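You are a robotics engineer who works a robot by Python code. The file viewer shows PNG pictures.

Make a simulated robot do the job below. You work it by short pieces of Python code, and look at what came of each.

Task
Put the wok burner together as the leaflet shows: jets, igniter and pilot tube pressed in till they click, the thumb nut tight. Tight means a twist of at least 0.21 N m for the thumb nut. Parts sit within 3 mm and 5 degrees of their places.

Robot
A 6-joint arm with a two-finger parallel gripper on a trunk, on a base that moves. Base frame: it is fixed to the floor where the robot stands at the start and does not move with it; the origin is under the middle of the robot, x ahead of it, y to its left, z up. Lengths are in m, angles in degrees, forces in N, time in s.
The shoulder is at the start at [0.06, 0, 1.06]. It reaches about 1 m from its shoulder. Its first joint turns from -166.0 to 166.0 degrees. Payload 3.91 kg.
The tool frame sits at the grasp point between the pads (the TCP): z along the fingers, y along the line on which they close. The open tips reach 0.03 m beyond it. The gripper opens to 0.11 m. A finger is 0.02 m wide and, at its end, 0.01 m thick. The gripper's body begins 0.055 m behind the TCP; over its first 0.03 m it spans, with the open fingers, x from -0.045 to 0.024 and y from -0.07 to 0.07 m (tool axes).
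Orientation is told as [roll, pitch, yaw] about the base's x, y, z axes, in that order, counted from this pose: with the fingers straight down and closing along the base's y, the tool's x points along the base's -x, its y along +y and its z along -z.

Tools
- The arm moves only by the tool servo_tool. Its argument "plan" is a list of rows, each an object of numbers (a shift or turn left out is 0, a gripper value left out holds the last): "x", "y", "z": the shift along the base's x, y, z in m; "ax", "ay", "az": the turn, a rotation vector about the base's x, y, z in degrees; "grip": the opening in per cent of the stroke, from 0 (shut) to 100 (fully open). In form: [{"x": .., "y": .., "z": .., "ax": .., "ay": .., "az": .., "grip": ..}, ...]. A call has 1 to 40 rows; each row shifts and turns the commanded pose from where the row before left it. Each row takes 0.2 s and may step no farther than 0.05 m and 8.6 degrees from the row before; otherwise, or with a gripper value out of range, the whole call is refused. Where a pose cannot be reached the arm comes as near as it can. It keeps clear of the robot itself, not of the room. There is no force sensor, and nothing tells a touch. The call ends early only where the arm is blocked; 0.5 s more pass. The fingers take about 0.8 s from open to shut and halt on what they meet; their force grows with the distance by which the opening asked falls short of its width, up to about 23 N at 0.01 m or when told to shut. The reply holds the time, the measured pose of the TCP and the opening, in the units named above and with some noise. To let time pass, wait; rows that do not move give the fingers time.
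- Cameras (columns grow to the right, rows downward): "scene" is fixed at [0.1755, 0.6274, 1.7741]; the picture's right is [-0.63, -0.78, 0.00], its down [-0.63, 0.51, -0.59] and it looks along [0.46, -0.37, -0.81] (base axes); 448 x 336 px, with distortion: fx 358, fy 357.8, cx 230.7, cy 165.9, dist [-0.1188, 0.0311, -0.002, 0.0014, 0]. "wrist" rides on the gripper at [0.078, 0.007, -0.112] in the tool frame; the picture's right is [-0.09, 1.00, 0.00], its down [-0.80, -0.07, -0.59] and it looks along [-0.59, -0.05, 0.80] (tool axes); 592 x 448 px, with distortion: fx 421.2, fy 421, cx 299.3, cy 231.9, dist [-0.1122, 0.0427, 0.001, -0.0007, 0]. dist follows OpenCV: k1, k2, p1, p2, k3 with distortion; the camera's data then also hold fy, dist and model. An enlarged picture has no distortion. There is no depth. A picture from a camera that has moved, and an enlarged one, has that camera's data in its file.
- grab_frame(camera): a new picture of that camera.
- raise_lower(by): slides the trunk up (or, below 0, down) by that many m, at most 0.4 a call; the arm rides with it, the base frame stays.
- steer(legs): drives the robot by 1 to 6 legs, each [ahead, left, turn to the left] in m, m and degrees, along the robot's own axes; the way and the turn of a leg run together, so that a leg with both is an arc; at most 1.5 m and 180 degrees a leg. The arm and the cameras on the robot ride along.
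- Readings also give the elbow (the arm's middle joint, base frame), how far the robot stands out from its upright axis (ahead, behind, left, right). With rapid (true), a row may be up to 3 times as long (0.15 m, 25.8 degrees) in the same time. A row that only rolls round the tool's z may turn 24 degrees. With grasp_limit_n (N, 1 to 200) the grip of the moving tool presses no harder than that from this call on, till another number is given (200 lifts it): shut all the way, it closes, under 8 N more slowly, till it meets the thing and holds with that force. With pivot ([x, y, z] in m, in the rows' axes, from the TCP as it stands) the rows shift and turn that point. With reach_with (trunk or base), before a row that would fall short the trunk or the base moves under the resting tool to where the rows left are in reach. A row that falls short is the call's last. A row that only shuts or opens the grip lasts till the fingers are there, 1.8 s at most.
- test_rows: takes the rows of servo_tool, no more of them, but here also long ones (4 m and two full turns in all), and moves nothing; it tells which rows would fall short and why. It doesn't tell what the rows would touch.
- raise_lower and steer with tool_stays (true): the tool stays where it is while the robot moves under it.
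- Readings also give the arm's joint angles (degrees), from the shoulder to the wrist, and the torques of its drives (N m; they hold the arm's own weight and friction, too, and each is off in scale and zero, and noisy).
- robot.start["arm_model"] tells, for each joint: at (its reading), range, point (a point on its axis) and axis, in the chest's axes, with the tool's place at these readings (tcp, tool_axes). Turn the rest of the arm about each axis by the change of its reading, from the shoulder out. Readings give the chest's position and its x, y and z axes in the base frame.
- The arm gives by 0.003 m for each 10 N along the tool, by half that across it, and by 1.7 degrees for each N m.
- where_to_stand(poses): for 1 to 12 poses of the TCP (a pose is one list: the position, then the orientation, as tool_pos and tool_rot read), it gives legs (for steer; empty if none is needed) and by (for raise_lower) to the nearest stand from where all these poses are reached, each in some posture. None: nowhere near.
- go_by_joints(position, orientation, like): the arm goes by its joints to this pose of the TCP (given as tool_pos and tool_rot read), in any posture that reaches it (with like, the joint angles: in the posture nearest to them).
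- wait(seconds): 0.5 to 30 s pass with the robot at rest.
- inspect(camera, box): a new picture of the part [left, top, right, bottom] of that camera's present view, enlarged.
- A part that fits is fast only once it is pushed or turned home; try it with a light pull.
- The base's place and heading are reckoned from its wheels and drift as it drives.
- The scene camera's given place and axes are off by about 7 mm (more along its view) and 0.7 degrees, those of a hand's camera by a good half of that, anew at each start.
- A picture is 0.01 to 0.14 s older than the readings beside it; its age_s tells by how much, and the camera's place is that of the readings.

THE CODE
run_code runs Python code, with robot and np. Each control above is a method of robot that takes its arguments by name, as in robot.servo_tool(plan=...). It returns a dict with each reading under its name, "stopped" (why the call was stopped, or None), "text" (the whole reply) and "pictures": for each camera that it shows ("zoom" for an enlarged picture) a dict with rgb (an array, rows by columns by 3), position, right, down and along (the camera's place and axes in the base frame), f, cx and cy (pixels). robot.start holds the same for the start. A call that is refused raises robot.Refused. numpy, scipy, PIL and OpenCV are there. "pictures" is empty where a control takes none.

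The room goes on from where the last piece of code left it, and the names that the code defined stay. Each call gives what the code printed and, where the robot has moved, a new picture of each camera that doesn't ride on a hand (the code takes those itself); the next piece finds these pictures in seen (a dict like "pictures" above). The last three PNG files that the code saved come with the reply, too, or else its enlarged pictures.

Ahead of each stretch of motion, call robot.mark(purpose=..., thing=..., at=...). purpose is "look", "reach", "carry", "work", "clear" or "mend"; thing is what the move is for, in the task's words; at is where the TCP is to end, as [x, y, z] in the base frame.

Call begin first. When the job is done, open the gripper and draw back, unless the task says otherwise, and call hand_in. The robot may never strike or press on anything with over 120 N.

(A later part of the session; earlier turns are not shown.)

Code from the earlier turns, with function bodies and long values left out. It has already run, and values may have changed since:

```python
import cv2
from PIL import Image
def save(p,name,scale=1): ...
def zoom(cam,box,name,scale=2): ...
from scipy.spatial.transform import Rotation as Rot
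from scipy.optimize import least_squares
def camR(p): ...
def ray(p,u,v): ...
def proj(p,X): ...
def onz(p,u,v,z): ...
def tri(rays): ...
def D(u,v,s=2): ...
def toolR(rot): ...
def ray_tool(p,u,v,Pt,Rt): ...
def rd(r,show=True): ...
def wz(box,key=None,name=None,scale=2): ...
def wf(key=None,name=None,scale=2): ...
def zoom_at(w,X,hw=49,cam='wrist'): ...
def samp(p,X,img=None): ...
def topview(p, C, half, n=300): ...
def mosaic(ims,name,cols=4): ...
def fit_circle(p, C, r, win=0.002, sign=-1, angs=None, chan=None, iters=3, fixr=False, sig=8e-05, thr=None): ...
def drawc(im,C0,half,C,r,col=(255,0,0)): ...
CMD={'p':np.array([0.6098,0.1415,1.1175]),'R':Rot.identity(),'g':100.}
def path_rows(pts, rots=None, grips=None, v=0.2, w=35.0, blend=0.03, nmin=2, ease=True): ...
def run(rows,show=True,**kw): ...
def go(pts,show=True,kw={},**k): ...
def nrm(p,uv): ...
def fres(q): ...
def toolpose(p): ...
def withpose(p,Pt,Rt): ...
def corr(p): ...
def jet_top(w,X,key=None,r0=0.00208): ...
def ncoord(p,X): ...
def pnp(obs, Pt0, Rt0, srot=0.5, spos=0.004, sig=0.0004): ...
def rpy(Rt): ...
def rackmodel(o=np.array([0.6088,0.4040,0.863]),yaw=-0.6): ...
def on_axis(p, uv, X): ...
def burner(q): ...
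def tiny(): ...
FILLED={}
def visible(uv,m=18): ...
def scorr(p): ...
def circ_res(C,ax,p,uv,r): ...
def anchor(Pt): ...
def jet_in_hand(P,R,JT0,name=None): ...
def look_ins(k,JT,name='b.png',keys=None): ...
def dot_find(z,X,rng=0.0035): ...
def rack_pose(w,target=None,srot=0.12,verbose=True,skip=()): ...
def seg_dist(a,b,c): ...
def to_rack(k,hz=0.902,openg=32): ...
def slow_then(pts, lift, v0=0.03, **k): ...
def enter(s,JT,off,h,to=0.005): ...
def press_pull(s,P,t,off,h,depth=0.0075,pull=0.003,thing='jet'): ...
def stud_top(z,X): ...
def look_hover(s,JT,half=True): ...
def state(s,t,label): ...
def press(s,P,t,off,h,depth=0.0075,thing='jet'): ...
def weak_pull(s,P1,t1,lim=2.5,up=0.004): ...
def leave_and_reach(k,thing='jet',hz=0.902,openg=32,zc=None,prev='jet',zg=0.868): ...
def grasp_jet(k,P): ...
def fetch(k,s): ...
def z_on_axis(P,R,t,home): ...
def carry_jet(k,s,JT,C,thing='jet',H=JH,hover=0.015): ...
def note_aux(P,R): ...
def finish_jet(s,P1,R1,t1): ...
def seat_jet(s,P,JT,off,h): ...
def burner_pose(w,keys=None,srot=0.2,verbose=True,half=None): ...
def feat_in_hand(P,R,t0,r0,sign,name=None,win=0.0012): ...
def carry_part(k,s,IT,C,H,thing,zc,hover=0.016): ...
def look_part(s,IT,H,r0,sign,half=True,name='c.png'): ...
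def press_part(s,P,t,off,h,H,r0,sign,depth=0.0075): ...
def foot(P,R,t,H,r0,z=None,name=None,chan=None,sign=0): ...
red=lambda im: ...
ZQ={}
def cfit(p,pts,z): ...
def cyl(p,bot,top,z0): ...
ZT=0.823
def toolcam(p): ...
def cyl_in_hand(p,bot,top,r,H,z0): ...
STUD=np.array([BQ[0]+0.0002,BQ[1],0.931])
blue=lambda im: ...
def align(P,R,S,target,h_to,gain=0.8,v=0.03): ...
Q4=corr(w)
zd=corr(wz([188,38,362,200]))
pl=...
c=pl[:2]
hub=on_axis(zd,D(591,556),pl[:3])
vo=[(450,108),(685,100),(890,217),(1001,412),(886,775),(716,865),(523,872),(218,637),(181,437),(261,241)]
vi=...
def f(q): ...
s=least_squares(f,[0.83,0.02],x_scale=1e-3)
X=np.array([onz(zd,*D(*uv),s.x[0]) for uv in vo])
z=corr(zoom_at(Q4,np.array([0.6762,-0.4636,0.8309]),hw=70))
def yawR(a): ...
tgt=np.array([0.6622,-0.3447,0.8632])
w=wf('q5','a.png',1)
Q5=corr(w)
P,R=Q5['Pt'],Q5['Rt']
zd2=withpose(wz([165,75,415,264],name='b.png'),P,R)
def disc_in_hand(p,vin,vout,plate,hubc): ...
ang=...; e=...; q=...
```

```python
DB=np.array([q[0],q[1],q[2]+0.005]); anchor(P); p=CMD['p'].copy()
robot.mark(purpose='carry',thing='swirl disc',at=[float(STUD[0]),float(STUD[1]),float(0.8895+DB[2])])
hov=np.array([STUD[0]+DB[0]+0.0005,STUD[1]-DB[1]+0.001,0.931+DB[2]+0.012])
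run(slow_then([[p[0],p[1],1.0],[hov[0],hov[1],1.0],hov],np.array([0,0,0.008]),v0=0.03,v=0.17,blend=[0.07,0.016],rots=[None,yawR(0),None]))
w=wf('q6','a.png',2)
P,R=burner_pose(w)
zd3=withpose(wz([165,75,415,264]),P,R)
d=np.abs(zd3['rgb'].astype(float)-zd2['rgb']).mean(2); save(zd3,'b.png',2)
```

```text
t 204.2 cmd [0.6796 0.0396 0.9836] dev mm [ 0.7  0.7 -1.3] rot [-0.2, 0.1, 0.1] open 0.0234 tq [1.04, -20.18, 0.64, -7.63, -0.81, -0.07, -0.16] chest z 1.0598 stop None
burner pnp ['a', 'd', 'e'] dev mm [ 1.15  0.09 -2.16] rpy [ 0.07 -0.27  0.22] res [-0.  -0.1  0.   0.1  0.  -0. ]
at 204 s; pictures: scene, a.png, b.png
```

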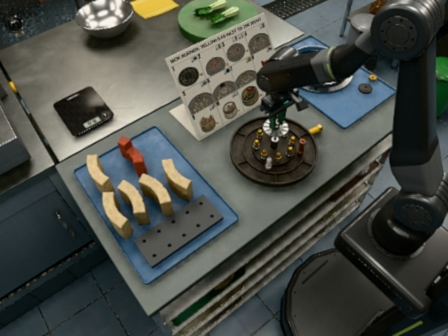

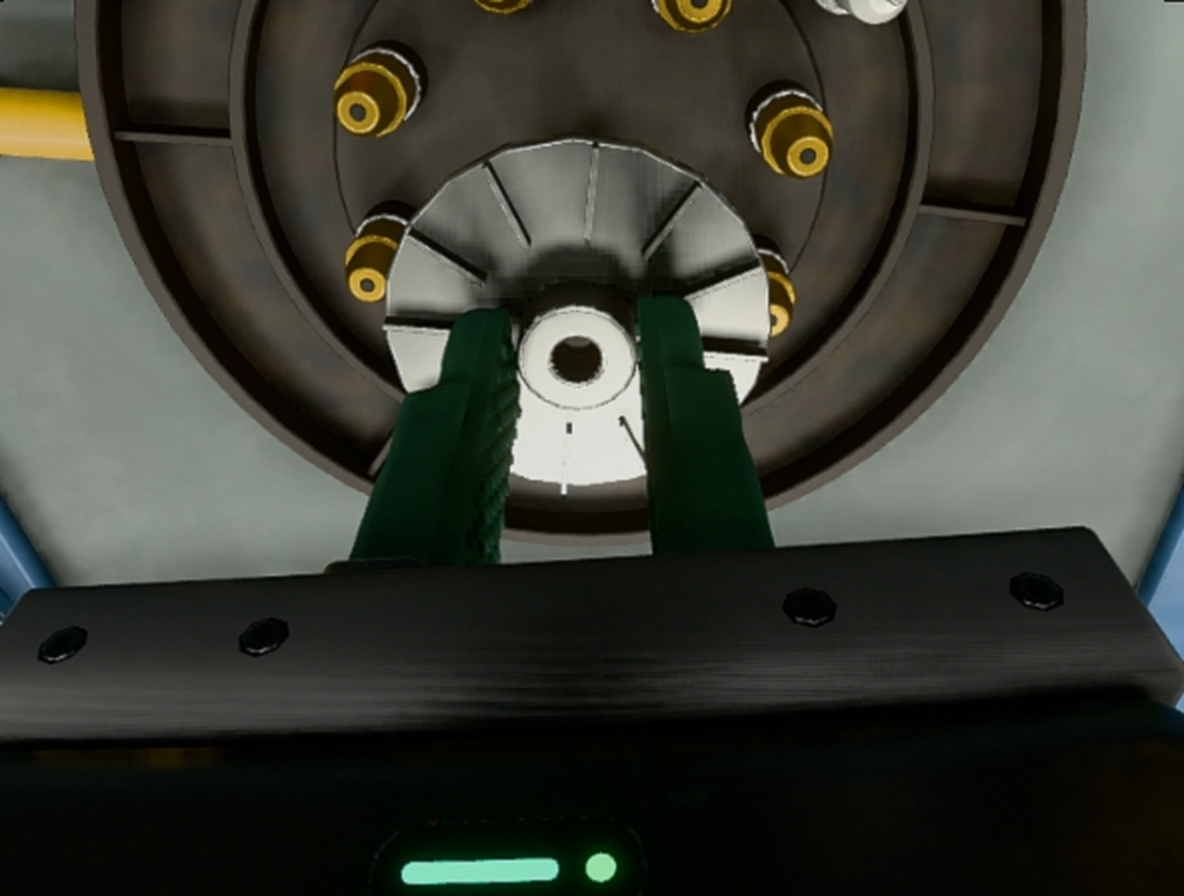

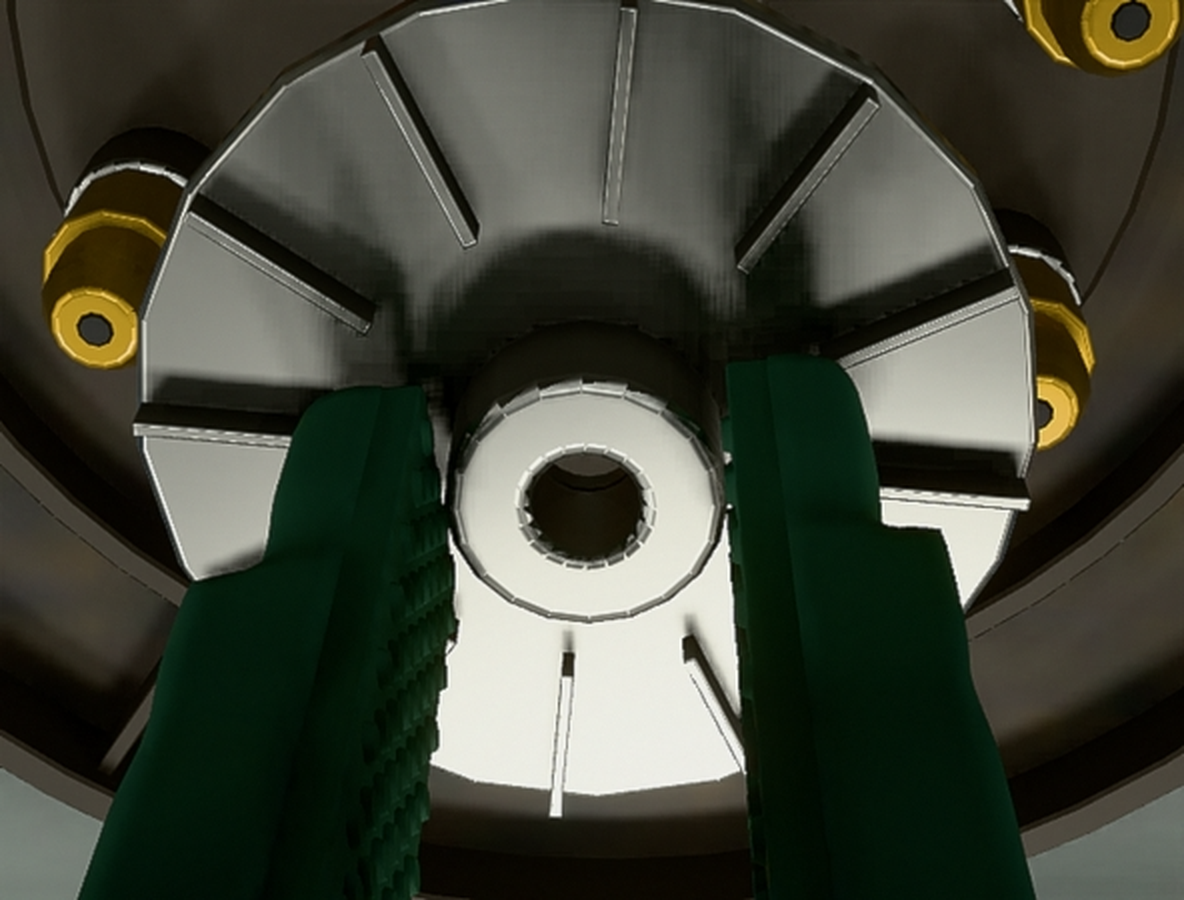

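```python
DB=np.array([0.00015,0.0001,0.0402])
P,R,off=align(P,R,DB,STUD,0.0025)
if np.linalg.norm(off[:2])<0.0011:
    P,R,off=align(P,R,DB,STUD,-0.005,gain=0.6,v=0.018)
wz([165,75,415,264],name='b.png',scale=1)
```

```text
t 205.6 cmd [0.6795 0.0388 0.9737] dev mm [0.8 0.7 0.4] rot [-0.2, 0.0, 0.1] open 0.0234 tq [0.31, -19.99, 0.67, -7.44, -0.92, -0.06, -0.07] chest z 1.0598 stop None
burner pnp ['a', 'd', 'e', 'h'] dev mm [-0.15  0.15  0.15] rpy [ 0.02 -0.2   0.22] res [ 0.   0.  -0.   0.   0.   0.1 -0.  -0.1]
off mm [0.12 0.34 2.65]
t 206.8 cmd [0.6792 0.0387 0.9662] dev mm [1.6 0.1 5.8] rot [-0.1, -0.2, 0.1] open 0.0235 tq [0.52, -14.5, 0.72, -2.68, -0.22, 0.37, -0.19] chest z 1.0599 stop None
burner pnp ['a', 'd', 'e', 'h'] dev mm [ 1.76 -0.11  4.  ] rpy [ 0.04 -0.34  0.18] res [-0.1 -0.   0.1 -0.1 -0.   0.2  0.  -0. ]
off mm [ 1.9   0.04 -1.  ]
at 207 s; pictures: scene, b.png
```

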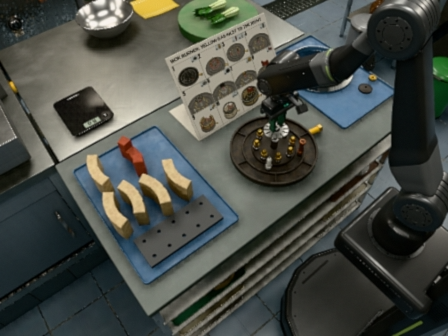

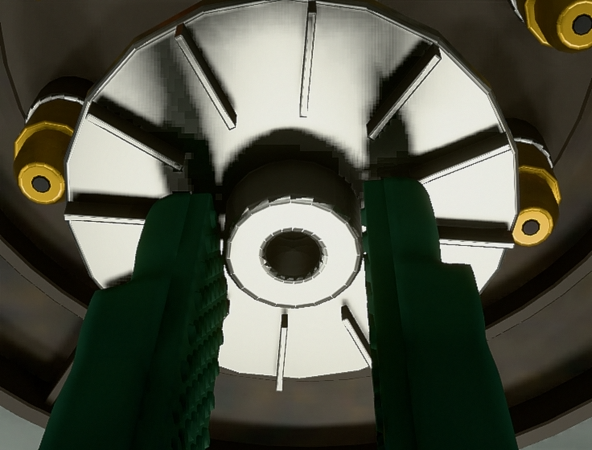

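```python
zd4=withpose(wz([165,62,415,251],name='a.png'),P,R)
zd5=withpose(wz([240,140,338,214],name='b.png'),P,R)
z=zoom('scene',[248,108,304,150],'c.png')
```

```text
at 207 s; pictures: a.png, b.png, c.png
```

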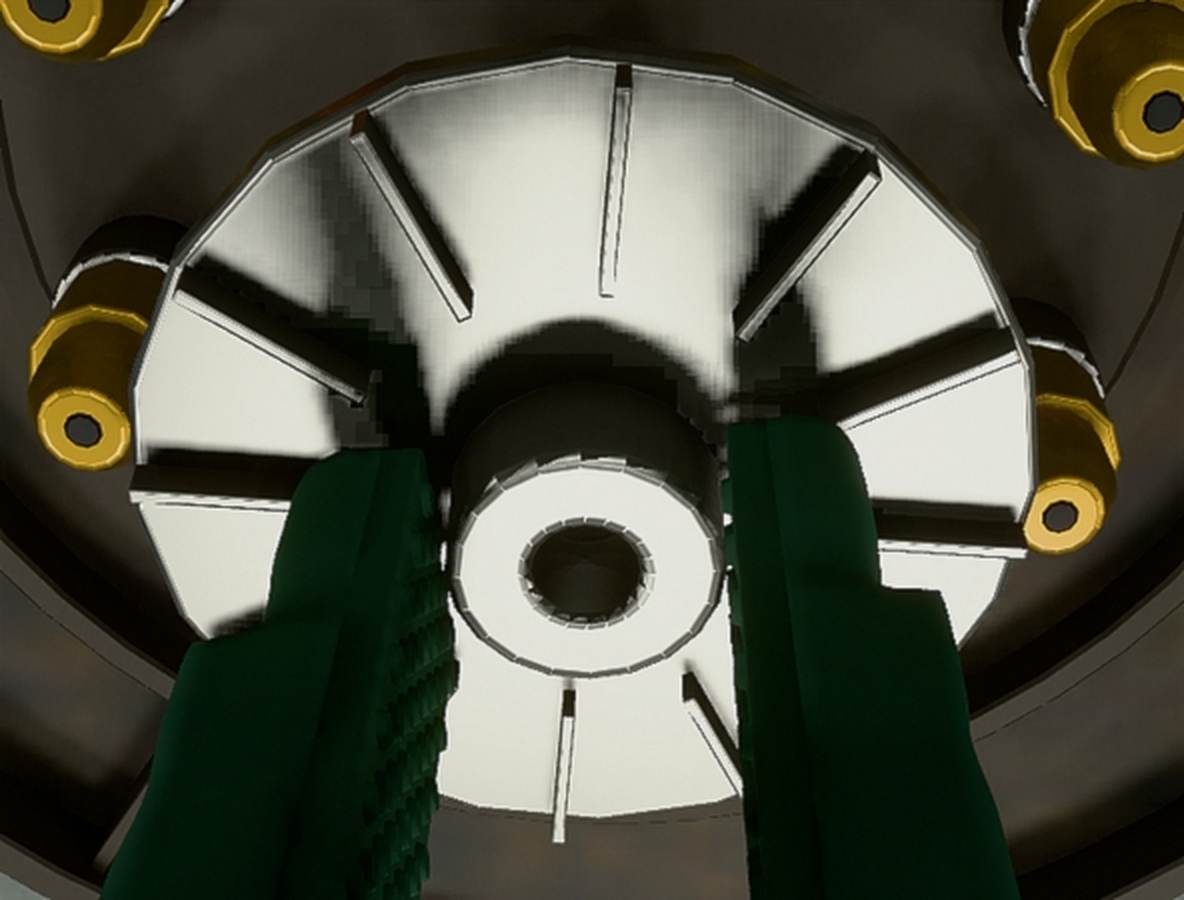

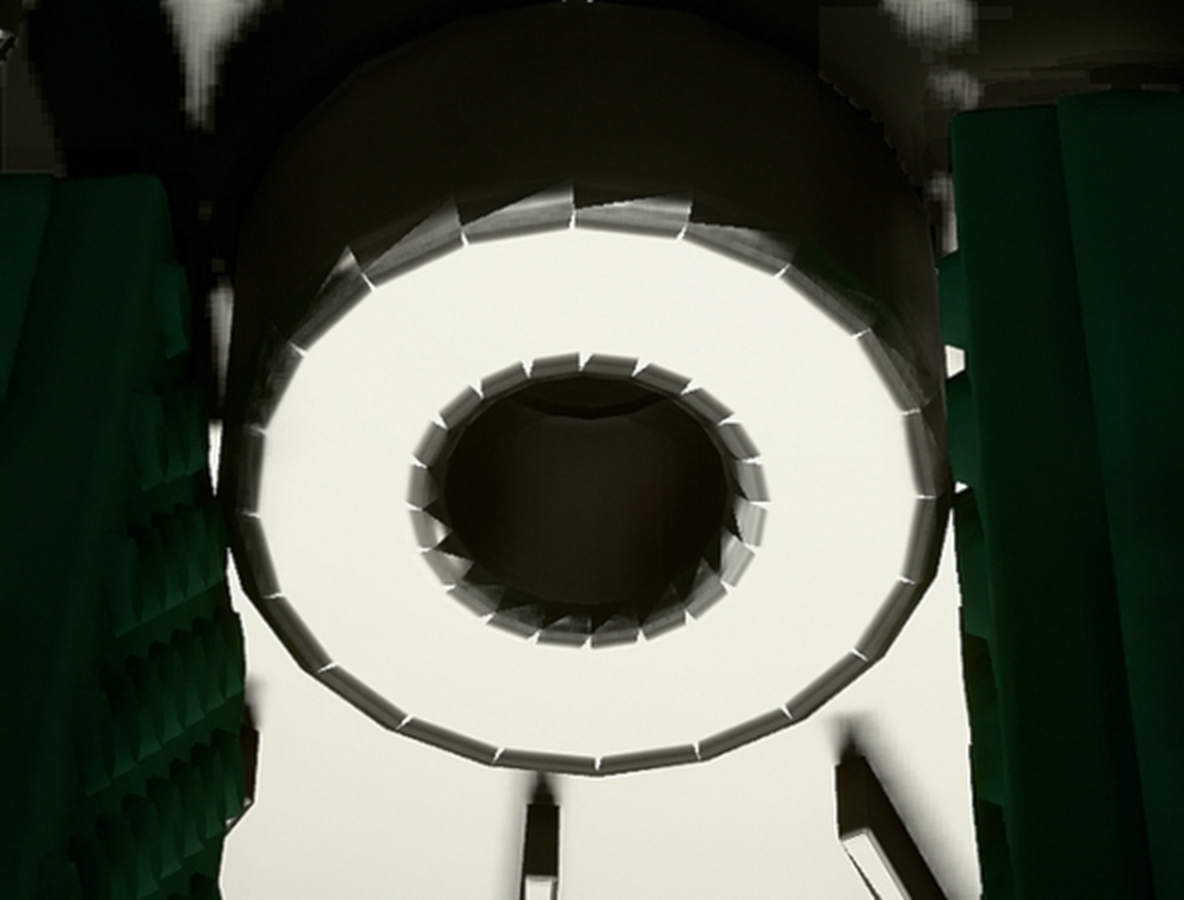

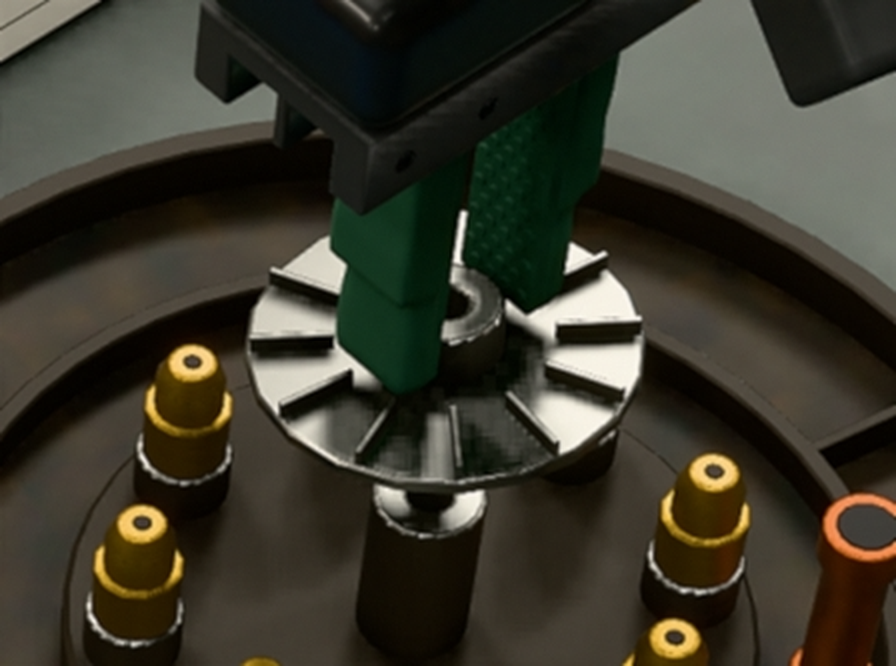

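```python
tc2=toolcam(zd2); zp_=q[2]; c0=np.array([q[0],q[1],q[2]+0.005])
src=[(uv,zp_) for uv in [(414,12),(743,9),(874,82),(974,186),(1030,313),(1035,440),(283,85),(188,193),(141,319),(600,797),(472,781)]]+[(uv,zp_-0.0034) for uv in [(371,56),(873,100),(1017,292),(1027,503),(556,815),(135,431),(189,217),(470,243),(609,222),(743,270),(365,328),(567,677),(690,663)]]+[((585,505),zp_-0.0101)]
DM=np.array([onz(tc2,*D(*uv),zz)-c0 for uv,zz in src])*0.997
def disc_pose(p,dst):
    p=toolcam(p); dst=np.array([D(*uv) for uv in dst])
    s=least_squares(lambda x:(proj(p,Rot.from_rotvec(x[3:]).apply(DM)+x[:3])-dst).ravel(),np.r_[c0,0,0,0],x_scale=[1e-3]*3+[0.02]*3,loss='soft_l1'); return s.x[:3],Rot.from_rotvec(s.x[3:]),np.abs(s.fun).max()
dst=[(410,87),(735,84),(868,150),(975,250),(1030,367),(1035,488),(271,163),(177,267),(136,387),(597,818),(475,808),(357,140),(876,177),(1018,358),(1024,553),(559,841),(131,496),(175,298),(464,319),(606,295),(742,340),(359,402),(568,716),(690,700),(586,572)]
db,dR,e=disc_pose(zd4,dst); print('bottom centre in tool',db*1e3,'rot',dR.as_rotvec(degrees=True),e)
print('bottom centre vs stud tip',(P+R@db-STUD)*1e3,'axis',R@dR.apply([0,0,-1]))
print('hub top in tool',(db+dR.apply([0,0,-0.015]))*1e3)
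tiny()
```

```text
bottom centre in tool [ 1.6647  0.0497 39.9101] rot [ 0.2427  7.6832 -0.3959] 3.8865772530404
bottom centre vs stud tip [ 0.3857 -0.0112 -0.7146] axis [0.1278 0.0044 0.9918]
hub top in tool [-0.3405  0.12   25.0449]
at 207 s; pictures: t.png
```

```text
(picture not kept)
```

```python
robot.mark(purpose='mend',thing='swirl disc',at=[float(STUD[0]),float(STUD[1]),0.93])
r=go([CMD['p']+[-0.0009,0,0.003]],v=0.01)
w=wf(); P,R=burner_pose(w)
zd4=withpose(wz([165,62,415,251],name='a.png'),P,R)
```

```text
t 207.7 cmd [0.6783 0.0387 0.9692] dev mm [0.6 1.3 0.4] rot [-0.2, 0.1, 0.1] open 0.0235 tq [0.48, -19.79, 0.64, -7.28, -0.85, -0.03, -0.09] chest z 1.0598 stop None
burner pnp ['a', 'b', 'd', 'e', 'h'] dev mm [ 0.38  0.26 -0.32] rpy [-0.04 -0.2   0.19] res [ 0.   0.   0.   0.  -0.   0.1 -0.   0.  -0.1 -0.2]
at 208 s; pictures: scene, a.png
```

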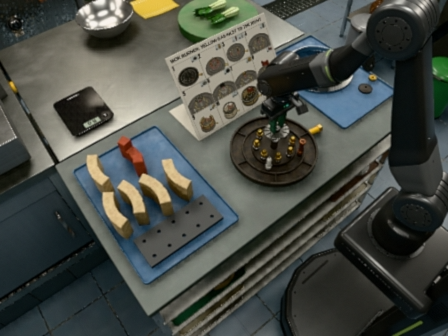

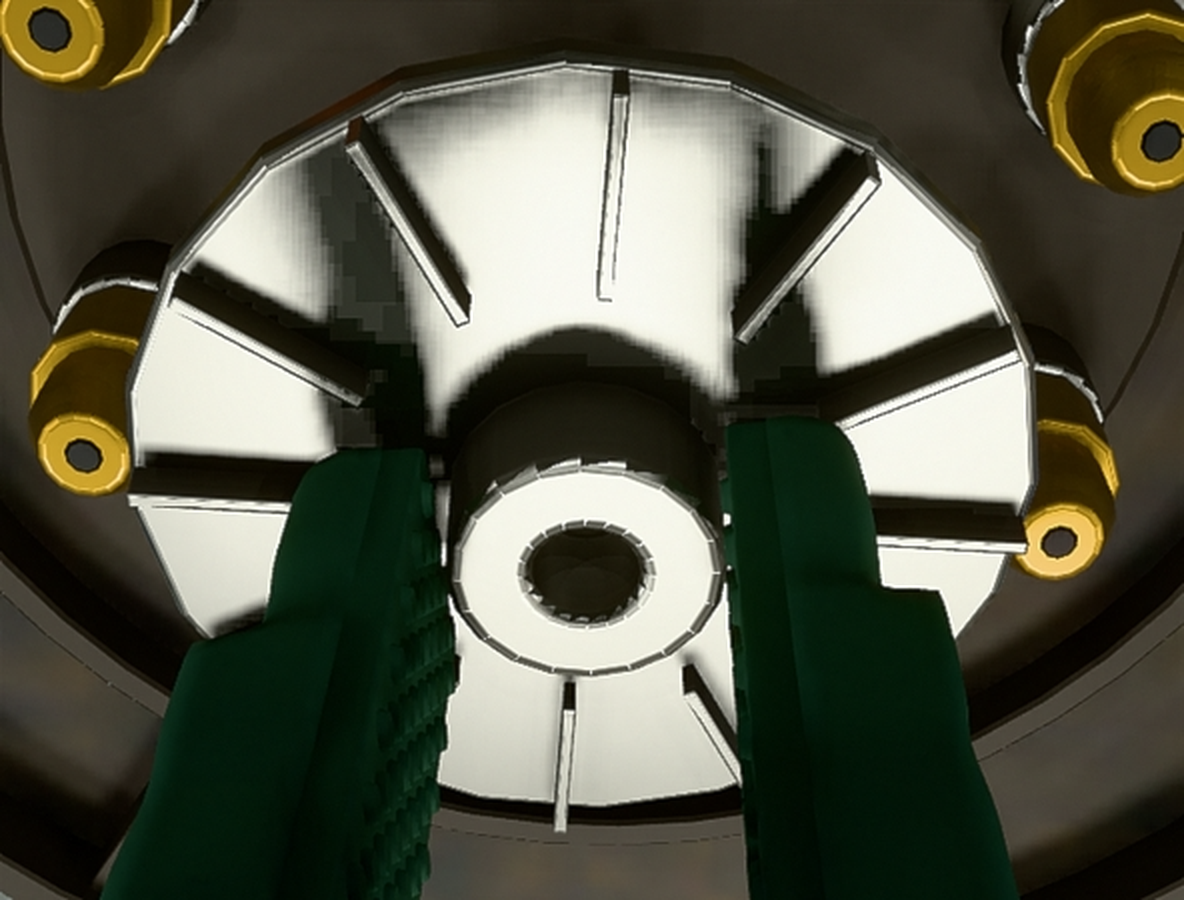

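```python
dst=[(405,93),(732,88),(867,151),(975,251),(1030,366),(1035,484),(266,169),(172,273),(132,392),(600,807),(476,799),(352,147),(876,180),(1019,357),(1025,549),(560,830),(128,500),(170,305),(461,324),(604,299),(742,342),(358,404),(569,711),(690,694),(586,573)]
db,dR,e=disc_pose(zd4,dst); print('bottom centre in tool',db*1e3,'rot',dR.as_rotvec(degrees=True),e)
print('bottom centre vs stud tip',(P+R@db-STUD)*1e3,'axis',R@dR.apply([0,0,-1]))
zd5=withpose(wz([240,140,338,214]),P,R); im=zd5['rgb'].astype(float); save({'rgb':(255*(im/255)**0.45)},'b.png',2)
zsd=scorr(zoom('scene',[248,108,304,150],'c.png'))
def overlay(p,pts,name,scale=2,col=(255,0,0),gamma=1):
    im=np.ascontiguousarray(np.asarray(Image.fromarray((255*(p['rgb']/255.)**gamma).astype(np.uint8)).resize((p['rgb'].shape[1]*scale,p['rgb'].shape[0]*scale),Image.LANCZOS)))
    for uv in proj(p,pts): cv2.circle(im,(int(((uv[0]+.5)*scale-.5)*16),int(((uv[1]+.5)*scale-.5)*16)),24,col,-1,cv2.LINE_AA,4)
    Image.fromarray(im).save(name)
W=np.array([P+R@(dR.apply(m)+db) for m in DM])
overlay(zsd,np.r_[W,[FILLED[k] for k in 'abcdefgh'],[STUD-[0,0,0.0415]]],'c.png')
```

```text
bottom centre in tool [ 2.1844  0.0077 39.5601] rot [ 0.4038  9.7852 -0.6459] 3.8466051135667385
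bottom centre vs stud tip [-2.5174  0.252  -1.6826] axis [0.1665 0.0092 0.986 ]
Traceback (most recent call last):
  File "code81", line 12, in <module>
    overlay(zsd,np.r_[W,[FILLED[k] for k in 'abcdefgh'],[STUD-[0,0,0.0415]]],'c.png')
    ~~~~~~~^^^^^^^^^^^^^^^^^^^^^^^^^^^^^^^^^^^^^^^^^^^^^^^^^^^^^^^^^^^^^^^^^^^^^^^^^^
  File "code81", line 9, in overlay
    for uv in proj(p,pts): cv2.circle(im,(int(((uv[0]+.5)*scale-.5)*16),int(((uv[1]+.5)*scale-.5)*16)),24,col,-1,cv2.LINE_AA,4)
                           ~~~~~~~~~~^^^^^^^^^^^^^^^^^^^^^^^^^^^^^^^^^^^^^^^^^^^^^^^^^^^^^^^^^^^^^^^^^^^^^^^^^^^^^^^^^^^^^^^^^^
cv2.error: OpenCV(4.12.0) :-1: error: (-5:Bad argument) in function 'circle'
> Overload resolution failed:
>  - img marked as output argument, but provided NumPy array marked as readonly
>  - Expected Ptr<cv::UMat> for argument 'img'
at 208 s; pictures: b.png, c.png
```

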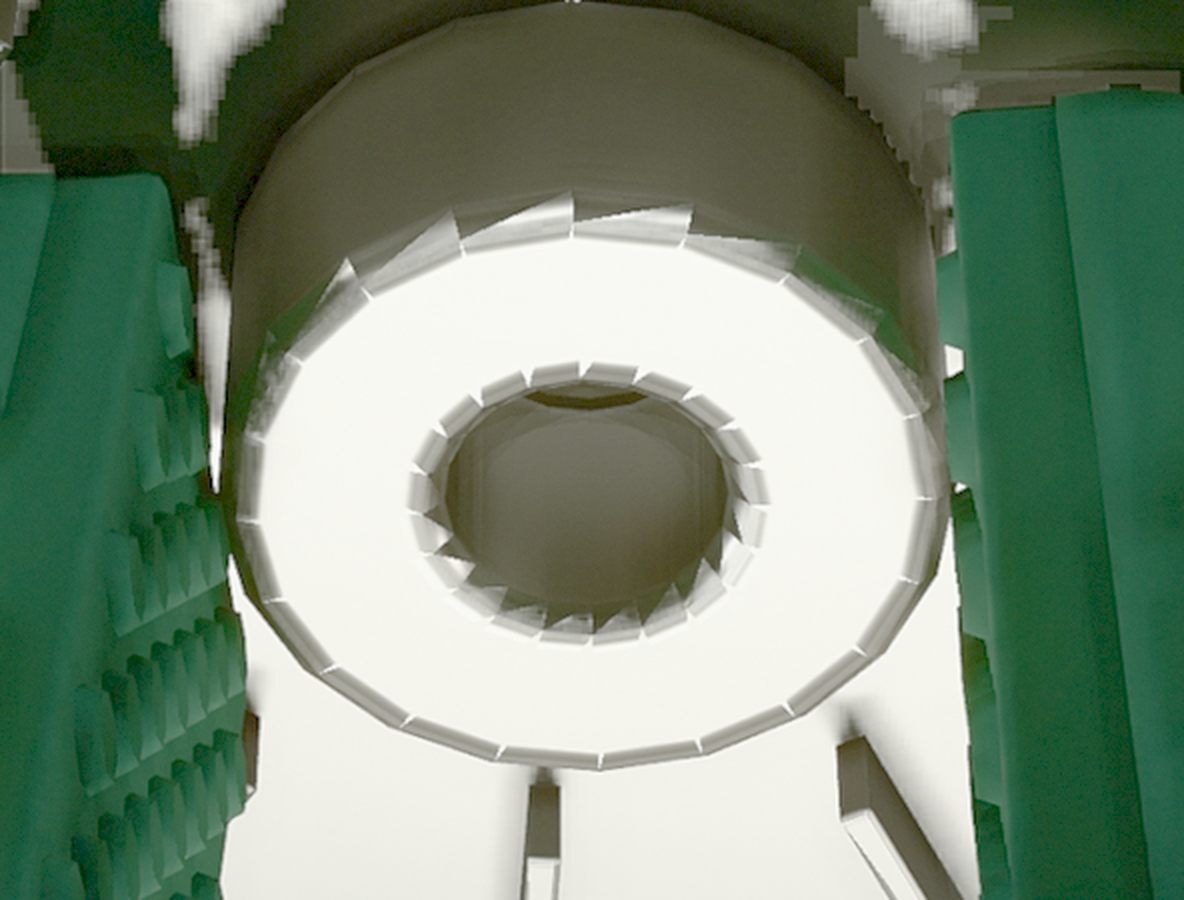

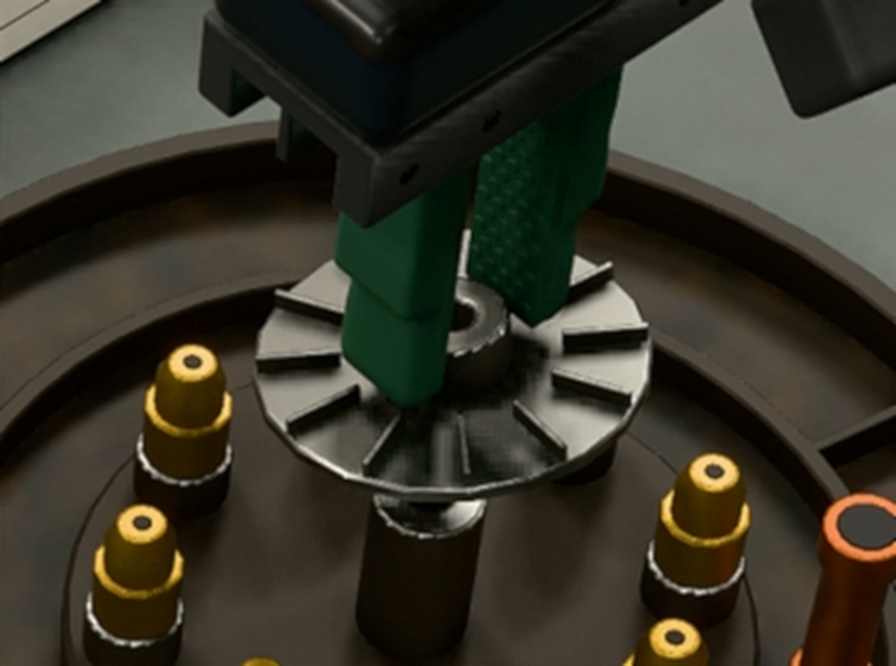

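```python
def overlay(p,pts,name,scale=2,col=(255,0,0),gamma=1,rad=1.5):
    im=np.array(Image.fromarray((255*(p['rgb']/255.)**gamma).astype(np.uint8)).resize((p['rgb'].shape[1]*scale,p['rgb'].shape[0]*scale),Image.LANCZOS))
    for uv in proj(p,pts):
        if np.abs(uv).max()<3000: cv2.circle(im,(int(((uv[0]+.5)*scale-.5)*16),int(((uv[1]+.5)*scale-.5)*16)),int(rad*16),col,-1,cv2.LINE_AA,4)
    Image.fromarray(im).save(name)
th=np.radians(np.arange(0,360,15)); CIR=np.stack([np.cos(th),np.sin(th),0*th],1)
overlay(zsd,np.r_[W,[FILLED[k] for k in 'abcdefgh'],STUD-[0,0,0.0415]+CIR*0.012,STUD-[0,0,0.0817]+CIR*0.012],'c.png',3)
overlay(zd4,W,'a.png',2)
```

```text
at 208 s; pictures: c.png, a.png
```

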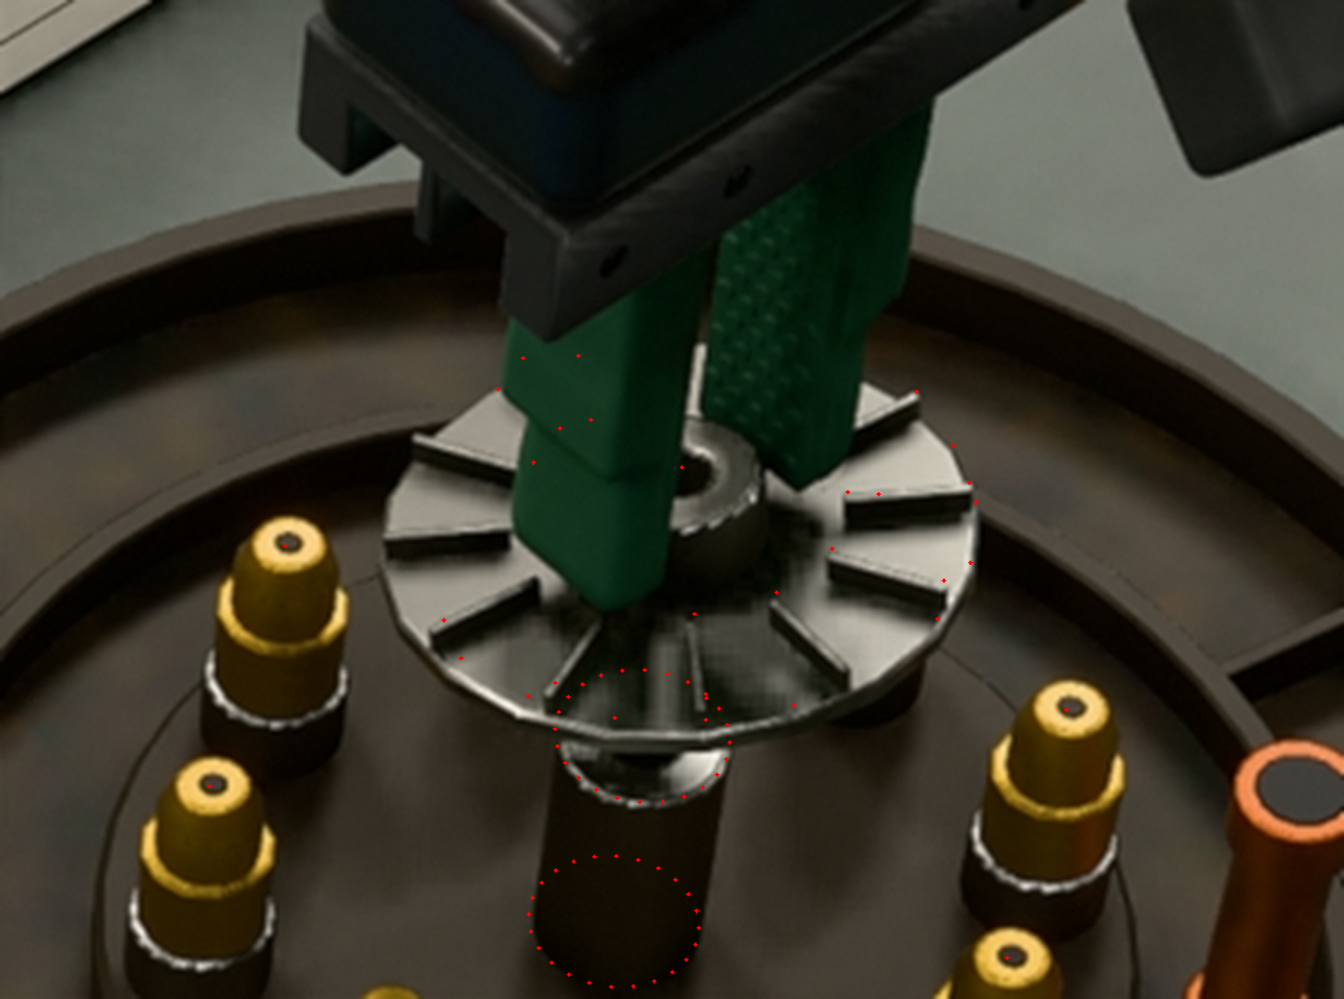

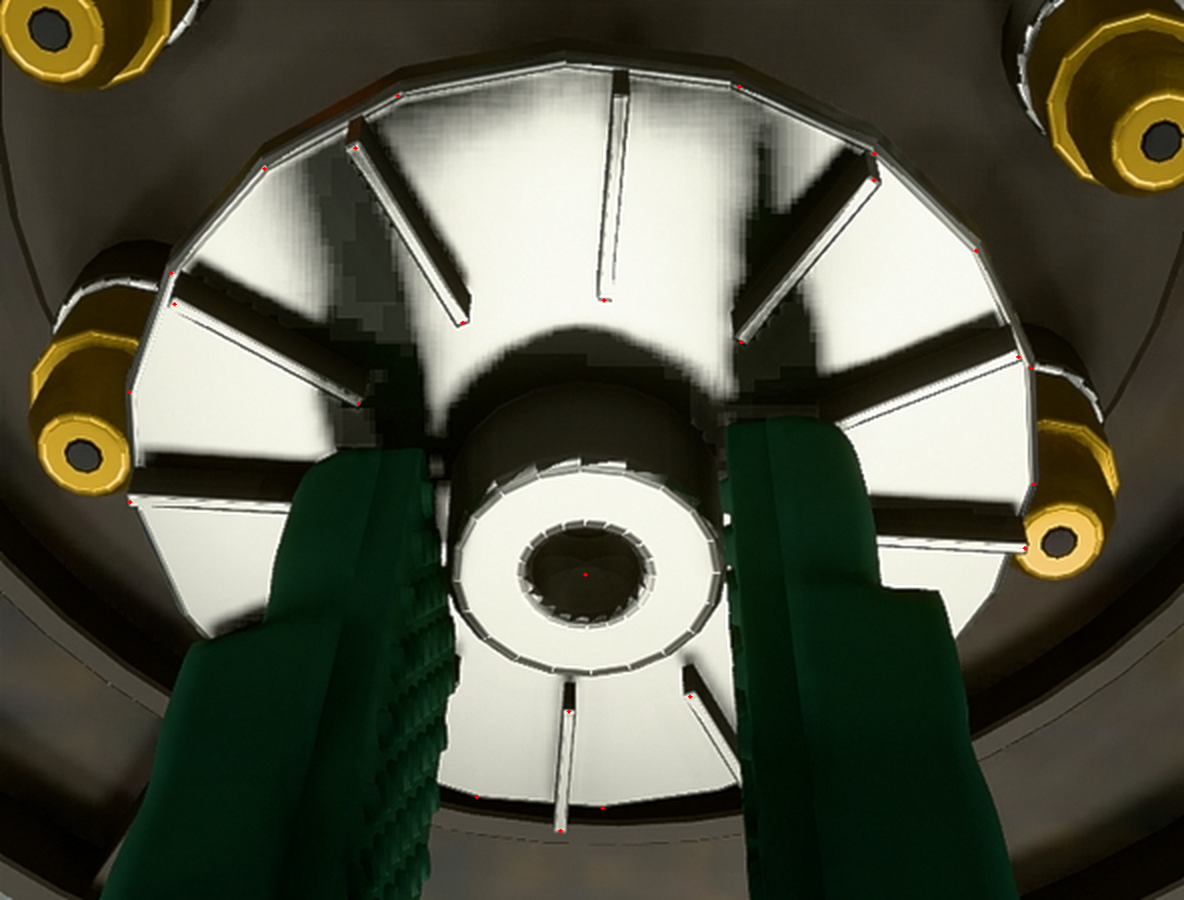

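```python
vo3=DM[11:18]; vi3=DM[18:24]
print(np.hypot(*vo3[:,:2].T)*1e3,np.hypot(*vi3[:,:2].T)*1e3,vo3[:,2]*1e3)
th0=np.angle(np.exp(12j*np.arctan2(vo3[:,1],vo3[:,0])).mean())/12; ro=np.hypot(*vo3[:,:2].T).mean(); rin=np.hypot(*vi3[:,:2].T).mean(); zv=vo3[0,2]
VO=np.array([[ro*np.cos(th0+k*np.pi/6),ro*np.sin(th0+k*np.pi/6),zv] for k in range(12)]); VI=VO*[rin/ro,rin/ro,1]
so=np.array([D(*uv,3) for uv in [(915,398),(970,489),(944,593),(848,672),(701,708),(547,697),(433,634),(388,541),(416,438)]]); si=np.array([D(*uv,3) for uv in [(847,498),(832,556),(775,601),(691,622),(535,582),(507,531)]])
# local shift of the scene camera from the jets' dots
dj=np.mean([np.array(D(*uv,3))-proj(zsd,FILLED[k])[0] for k,uv in {'h':(289,543),'a':(213,784),'d':(1072,707),'c':(1012,957)}.items()],0); print('dj',dj)
def Wd(M,x): return P+(Rot.from_rotvec(x[3:6]).apply(M*x[6])+x[:3])@R.T
x0=np.r_[db,dR.as_rotvec(),1]
io=[np.linalg.norm(proj(zsd,Wd(VO,x0))-u,axis=1).argmin() for u in so]; ii=[np.linalg.norm(proj(zsd,Wd(VI,x0))-u,axis=1).argmin() for u in si]
dw=np.array([D(*uv) for uv in dst])
def f(x): return np.r_[(proj(zd4,Wd(DM,x))-dw).ravel(),(proj(zsd,Wd(VO[io],x))+dj-so).ravel(),(proj(zsd,Wd(VI[ii],x))+dj-si).ravel()]
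s=least_squares(f,x0,x_scale=[1e-3]*3+[0.02]*3+[0.01],loss='soft_l1'); print(s.x[:3]*1e3,np.degrees(s.x[3:6]),s.x[6]); print(np.round(s.fun[50:],1))
print('bottom centre vs stud',(P+R@s.x[:3]-STUD)*1e3); XD=s.x.copy(); tiny()
```

```text
[37.642  38.0381 38.0572 37.9302 37.9706 38.1181 37.8297] [21.6674 21.5417 21.5968 21.8209 21.8129 22.0775] [-8.3748 -8.3748 -8.3748 -8.3748 -8.3748 -8.3748 -8.3748]
dj [ -6.9485 -39.611 ]
[ 2.7421  0.0666 38.5799] [ 0.413   9.7049 -0.6855] 0.9927575681742707
[ -5.7 -41.7  -6.5 -42.4  -5.7 -44.6  -5.7 -44.7  -4.1 -44.2  -2.2 -45.5  -1.7 -45.2  -2.3 -44.6  -1.9 -41.9  -6.2 -42.1  -5.9 -42.9  -5.2 -43.1  -4.2 -43.
  -1.8 -44.1  -1.7 -44.4]
bottom centre vs stud [-3.0787  0.3098 -0.7043]
at 208 s; pictures: t.png
```

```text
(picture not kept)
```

```python
JP=proj(zsd,[FILLED[k] for k in 'abcdefgh'])
ds=[np.array(D(*uv,3))-JP[np.linalg.norm(JP-D(*uv,3),axis=1).argmin()] for uv in [(289,543),(213,784),(1072,707),(1012,957)]]; dj=np.mean(ds,0); print(ds)
s=least_squares(f,x0,x_scale=[1e-3]*3+[0.02]*3+[0.01],loss='soft_l1'); print(s.x[:3]*1e3,np.degrees(s.x[3:6]),s.x[6]); print(np.round(s.fun[50:],1))
print('bottom centre vs stud',(P+R@s.x[:3]-STUD)*1e3); XD=s.x.copy(); tiny()
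```

```text
[array([ 1.3609, -0.7892]), array([ 1.2951, -0.5696]), array([ 2.0964, -0.8503]), array([ 1.7978, -0.1354])]
[ 0.3393 -0.2793 43.3913] [ 0.481   9.833  -0.6458] 1.024793528181674
[ 0.2 -0.1 -0.1  0.   0.4 -1.3 -0.6 -0.6 -0.4  0.3  0.2 -1.  -0.3 -1.3 -1.2 -1.5 -0.4  0.2 -0.9  0.4 -0.9  0.1 -0.7  0.4 -0.5  0.7  0.6 -0.7  0.5 -1.6]
bottom centre vs stud [-0.6583 -0.0316 -5.5073]
at 208 s; pictures: t.png
```

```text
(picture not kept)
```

```python
ss=ZQ['s_small']
X=np.array([onz(ss,*D(*uv),0.8314) for uv in [(222,416),(281,433),(326,466),(345,508),(332,549),(291,578),(231,582),(171,565),(125,529),(108,488),(123,446),(163,422)]])
c=X.mean(0); print(c,np.linalg.norm(X-c,axis=1)*1e3)
for zz in (0.8314,0.827):
    X=np.array([onz(zd,*D(*uv),zz) for uv in vo]); print(zz,np.hypot(*(X[:,:2]-least_squares(lambda q:np.hypot(*(X[:,:2]-q[:2]).T)-q[2],[0.66,-0.34,0.038]).x[:2]).T)*1e3)
print(np.hypot(*VO[0,:2])*XD[6])
print({k:v for k,v in zd.items() if k in('f','cx','cy','position')},zd['rgb'].shape)
overlay(ss,np.r_[np.array([0.6625,-0.3448,0.828])+CIR*0.039,np.array([0.6762,-0.4636,0.8309])+CIR*0.028],'a.png',3)
```

```text
[ 0.6619 -0.3436  0.8314] [39.9565 39.7129 39.4528 38.7509 38.4398 39.842  39.7477 39.812  39.2964 38.81   38.7821 39.1359]
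0.8314 [38.3389 38.3887 38.2572 38.4019 38.2577 38.1732 38.4559 38.3478 38.3472 38.1442]
0.827 [39.1882 39.2391 39.1047 39.2526 39.1052 39.0188 39.3077 39.1973 39.1966 38.9892]
0.03888153495012144
{'position': array([ 0.5801, -0.3253,  1.03  ]), 'f': 1127.4, 'cx': 363.2, 'cy': 535.8} (450, 592, 3)
at 208 s; pictures: a.png
```

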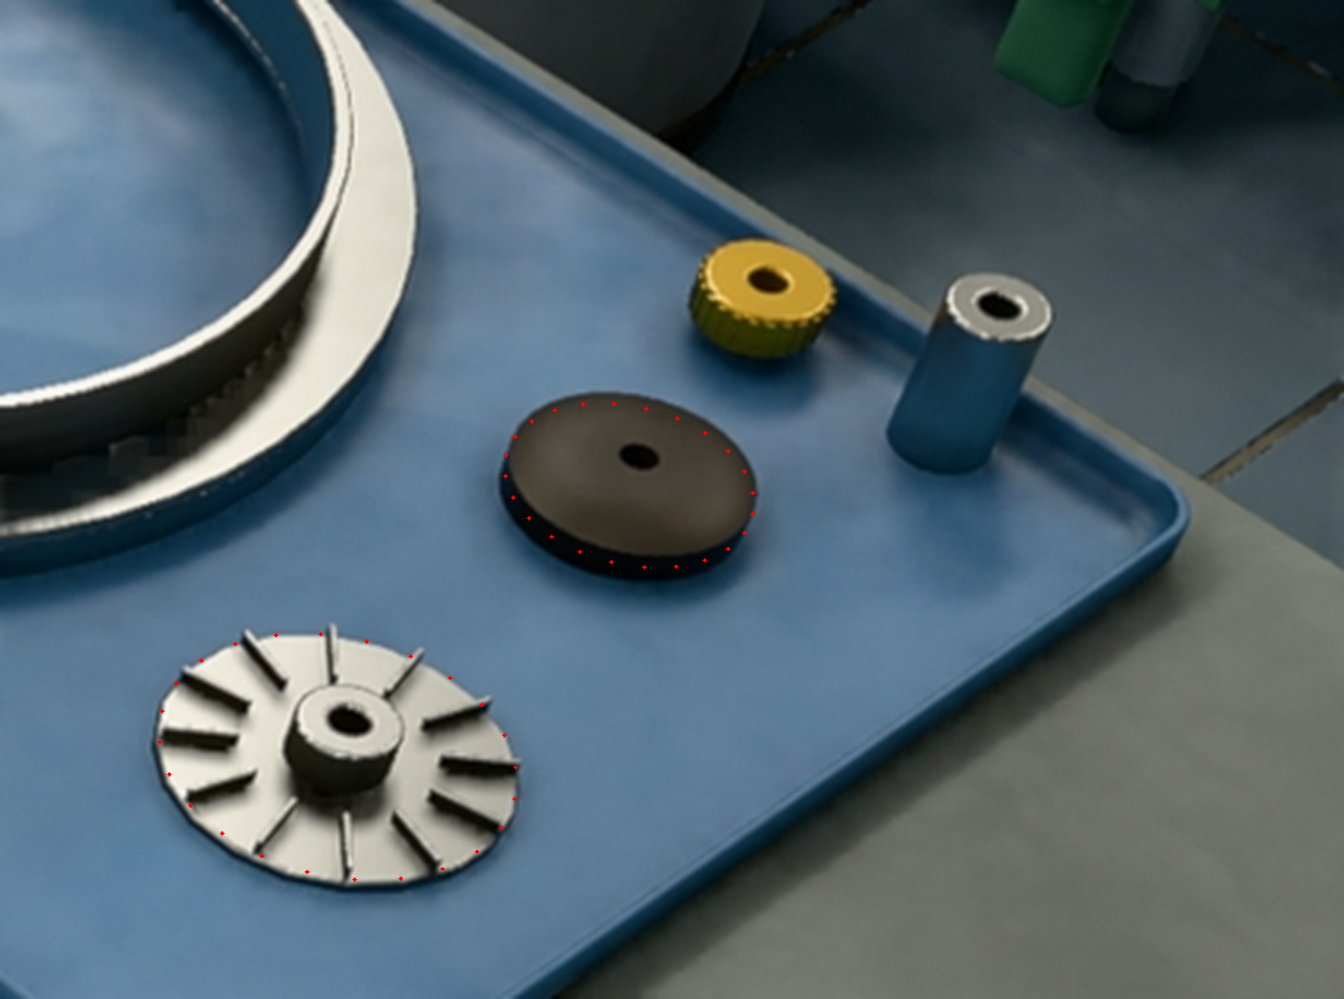

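```python
anchor(P); p=CMD['p'].copy()
r=go([p+[-0.0014,0,-0.002],p+[-0.0016,0,-0.010]],v=0.012,blend=0.001)
w=wf(); P,R=burner_pose(w)
zd4=withpose(wz([165,62,415,251],name='a.png'),P,R)
```

```text
t 209.2 cmd [0.6771 0.039  0.9589] dev mm [1.5 0.7 0.8] rot [-0.2, 0.1, 0.1] open 0.0235 tq [0.34, -19.62, 0.66, -6.02, -0.68, 0.15, -0.09] chest z 1.0598 stop None
burner pnp ['a', 'b', 'd', 'e', 'h'] dev mm [-0.28 -0.17  0.72] rpy [-0.03 -0.21  0.2 ] res [-0.  -0.   0.1 -0.   0.   0.1 -0.1  0.  -0.  -0.1]
at 209 s; pictures: scene, a.png
```

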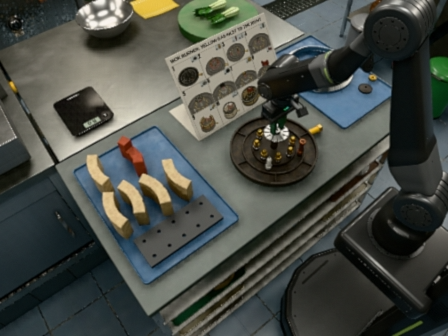

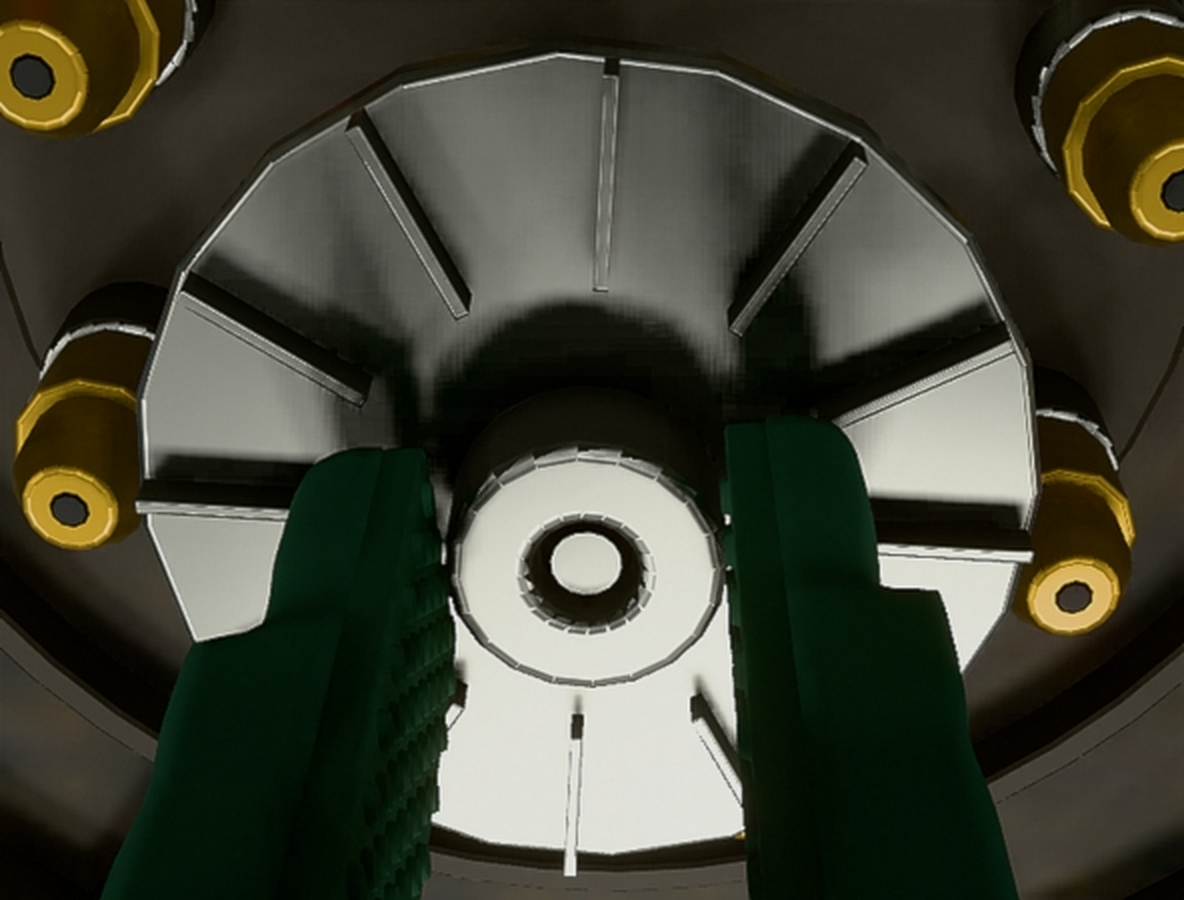

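```python
anchor(P); p=CMD['p'].copy()
robot.mark(purpose='carry',thing='swirl disc',at=[float(p[0]),float(p[1]),0.933])
r=go([[p[0]+0.0002,p[1],0.9326]],v=0.03)
w=wf(); P,R=burner_pose(w)
zd4=withpose(wz([140,40,440,267],name='a.png'),P,R)
```

```text
t 210.9 cmd [0.677  0.0388 0.9326] dev mm [-0.4  1.1 -0.2] rot [-0.2, 0.0, 0.1] open 0.0234 tq [0.27, -19.87, 0.7, -5.43, -0.61, 0.29, -0.09] chest z 1.0598 stop None
burner pnp ['a', 'b', 'c', 'd', 'e', 'h'] dev mm [-0.18 -0.06 -0.39] rpy [-0.05 -0.21  0.2 ] res [ 0.  -0.   0.   0.  -0.  -0.   0.  -0.   0.   0.1 -0.1 -0.1]
at 211 s; pictures: scene, a.png
```

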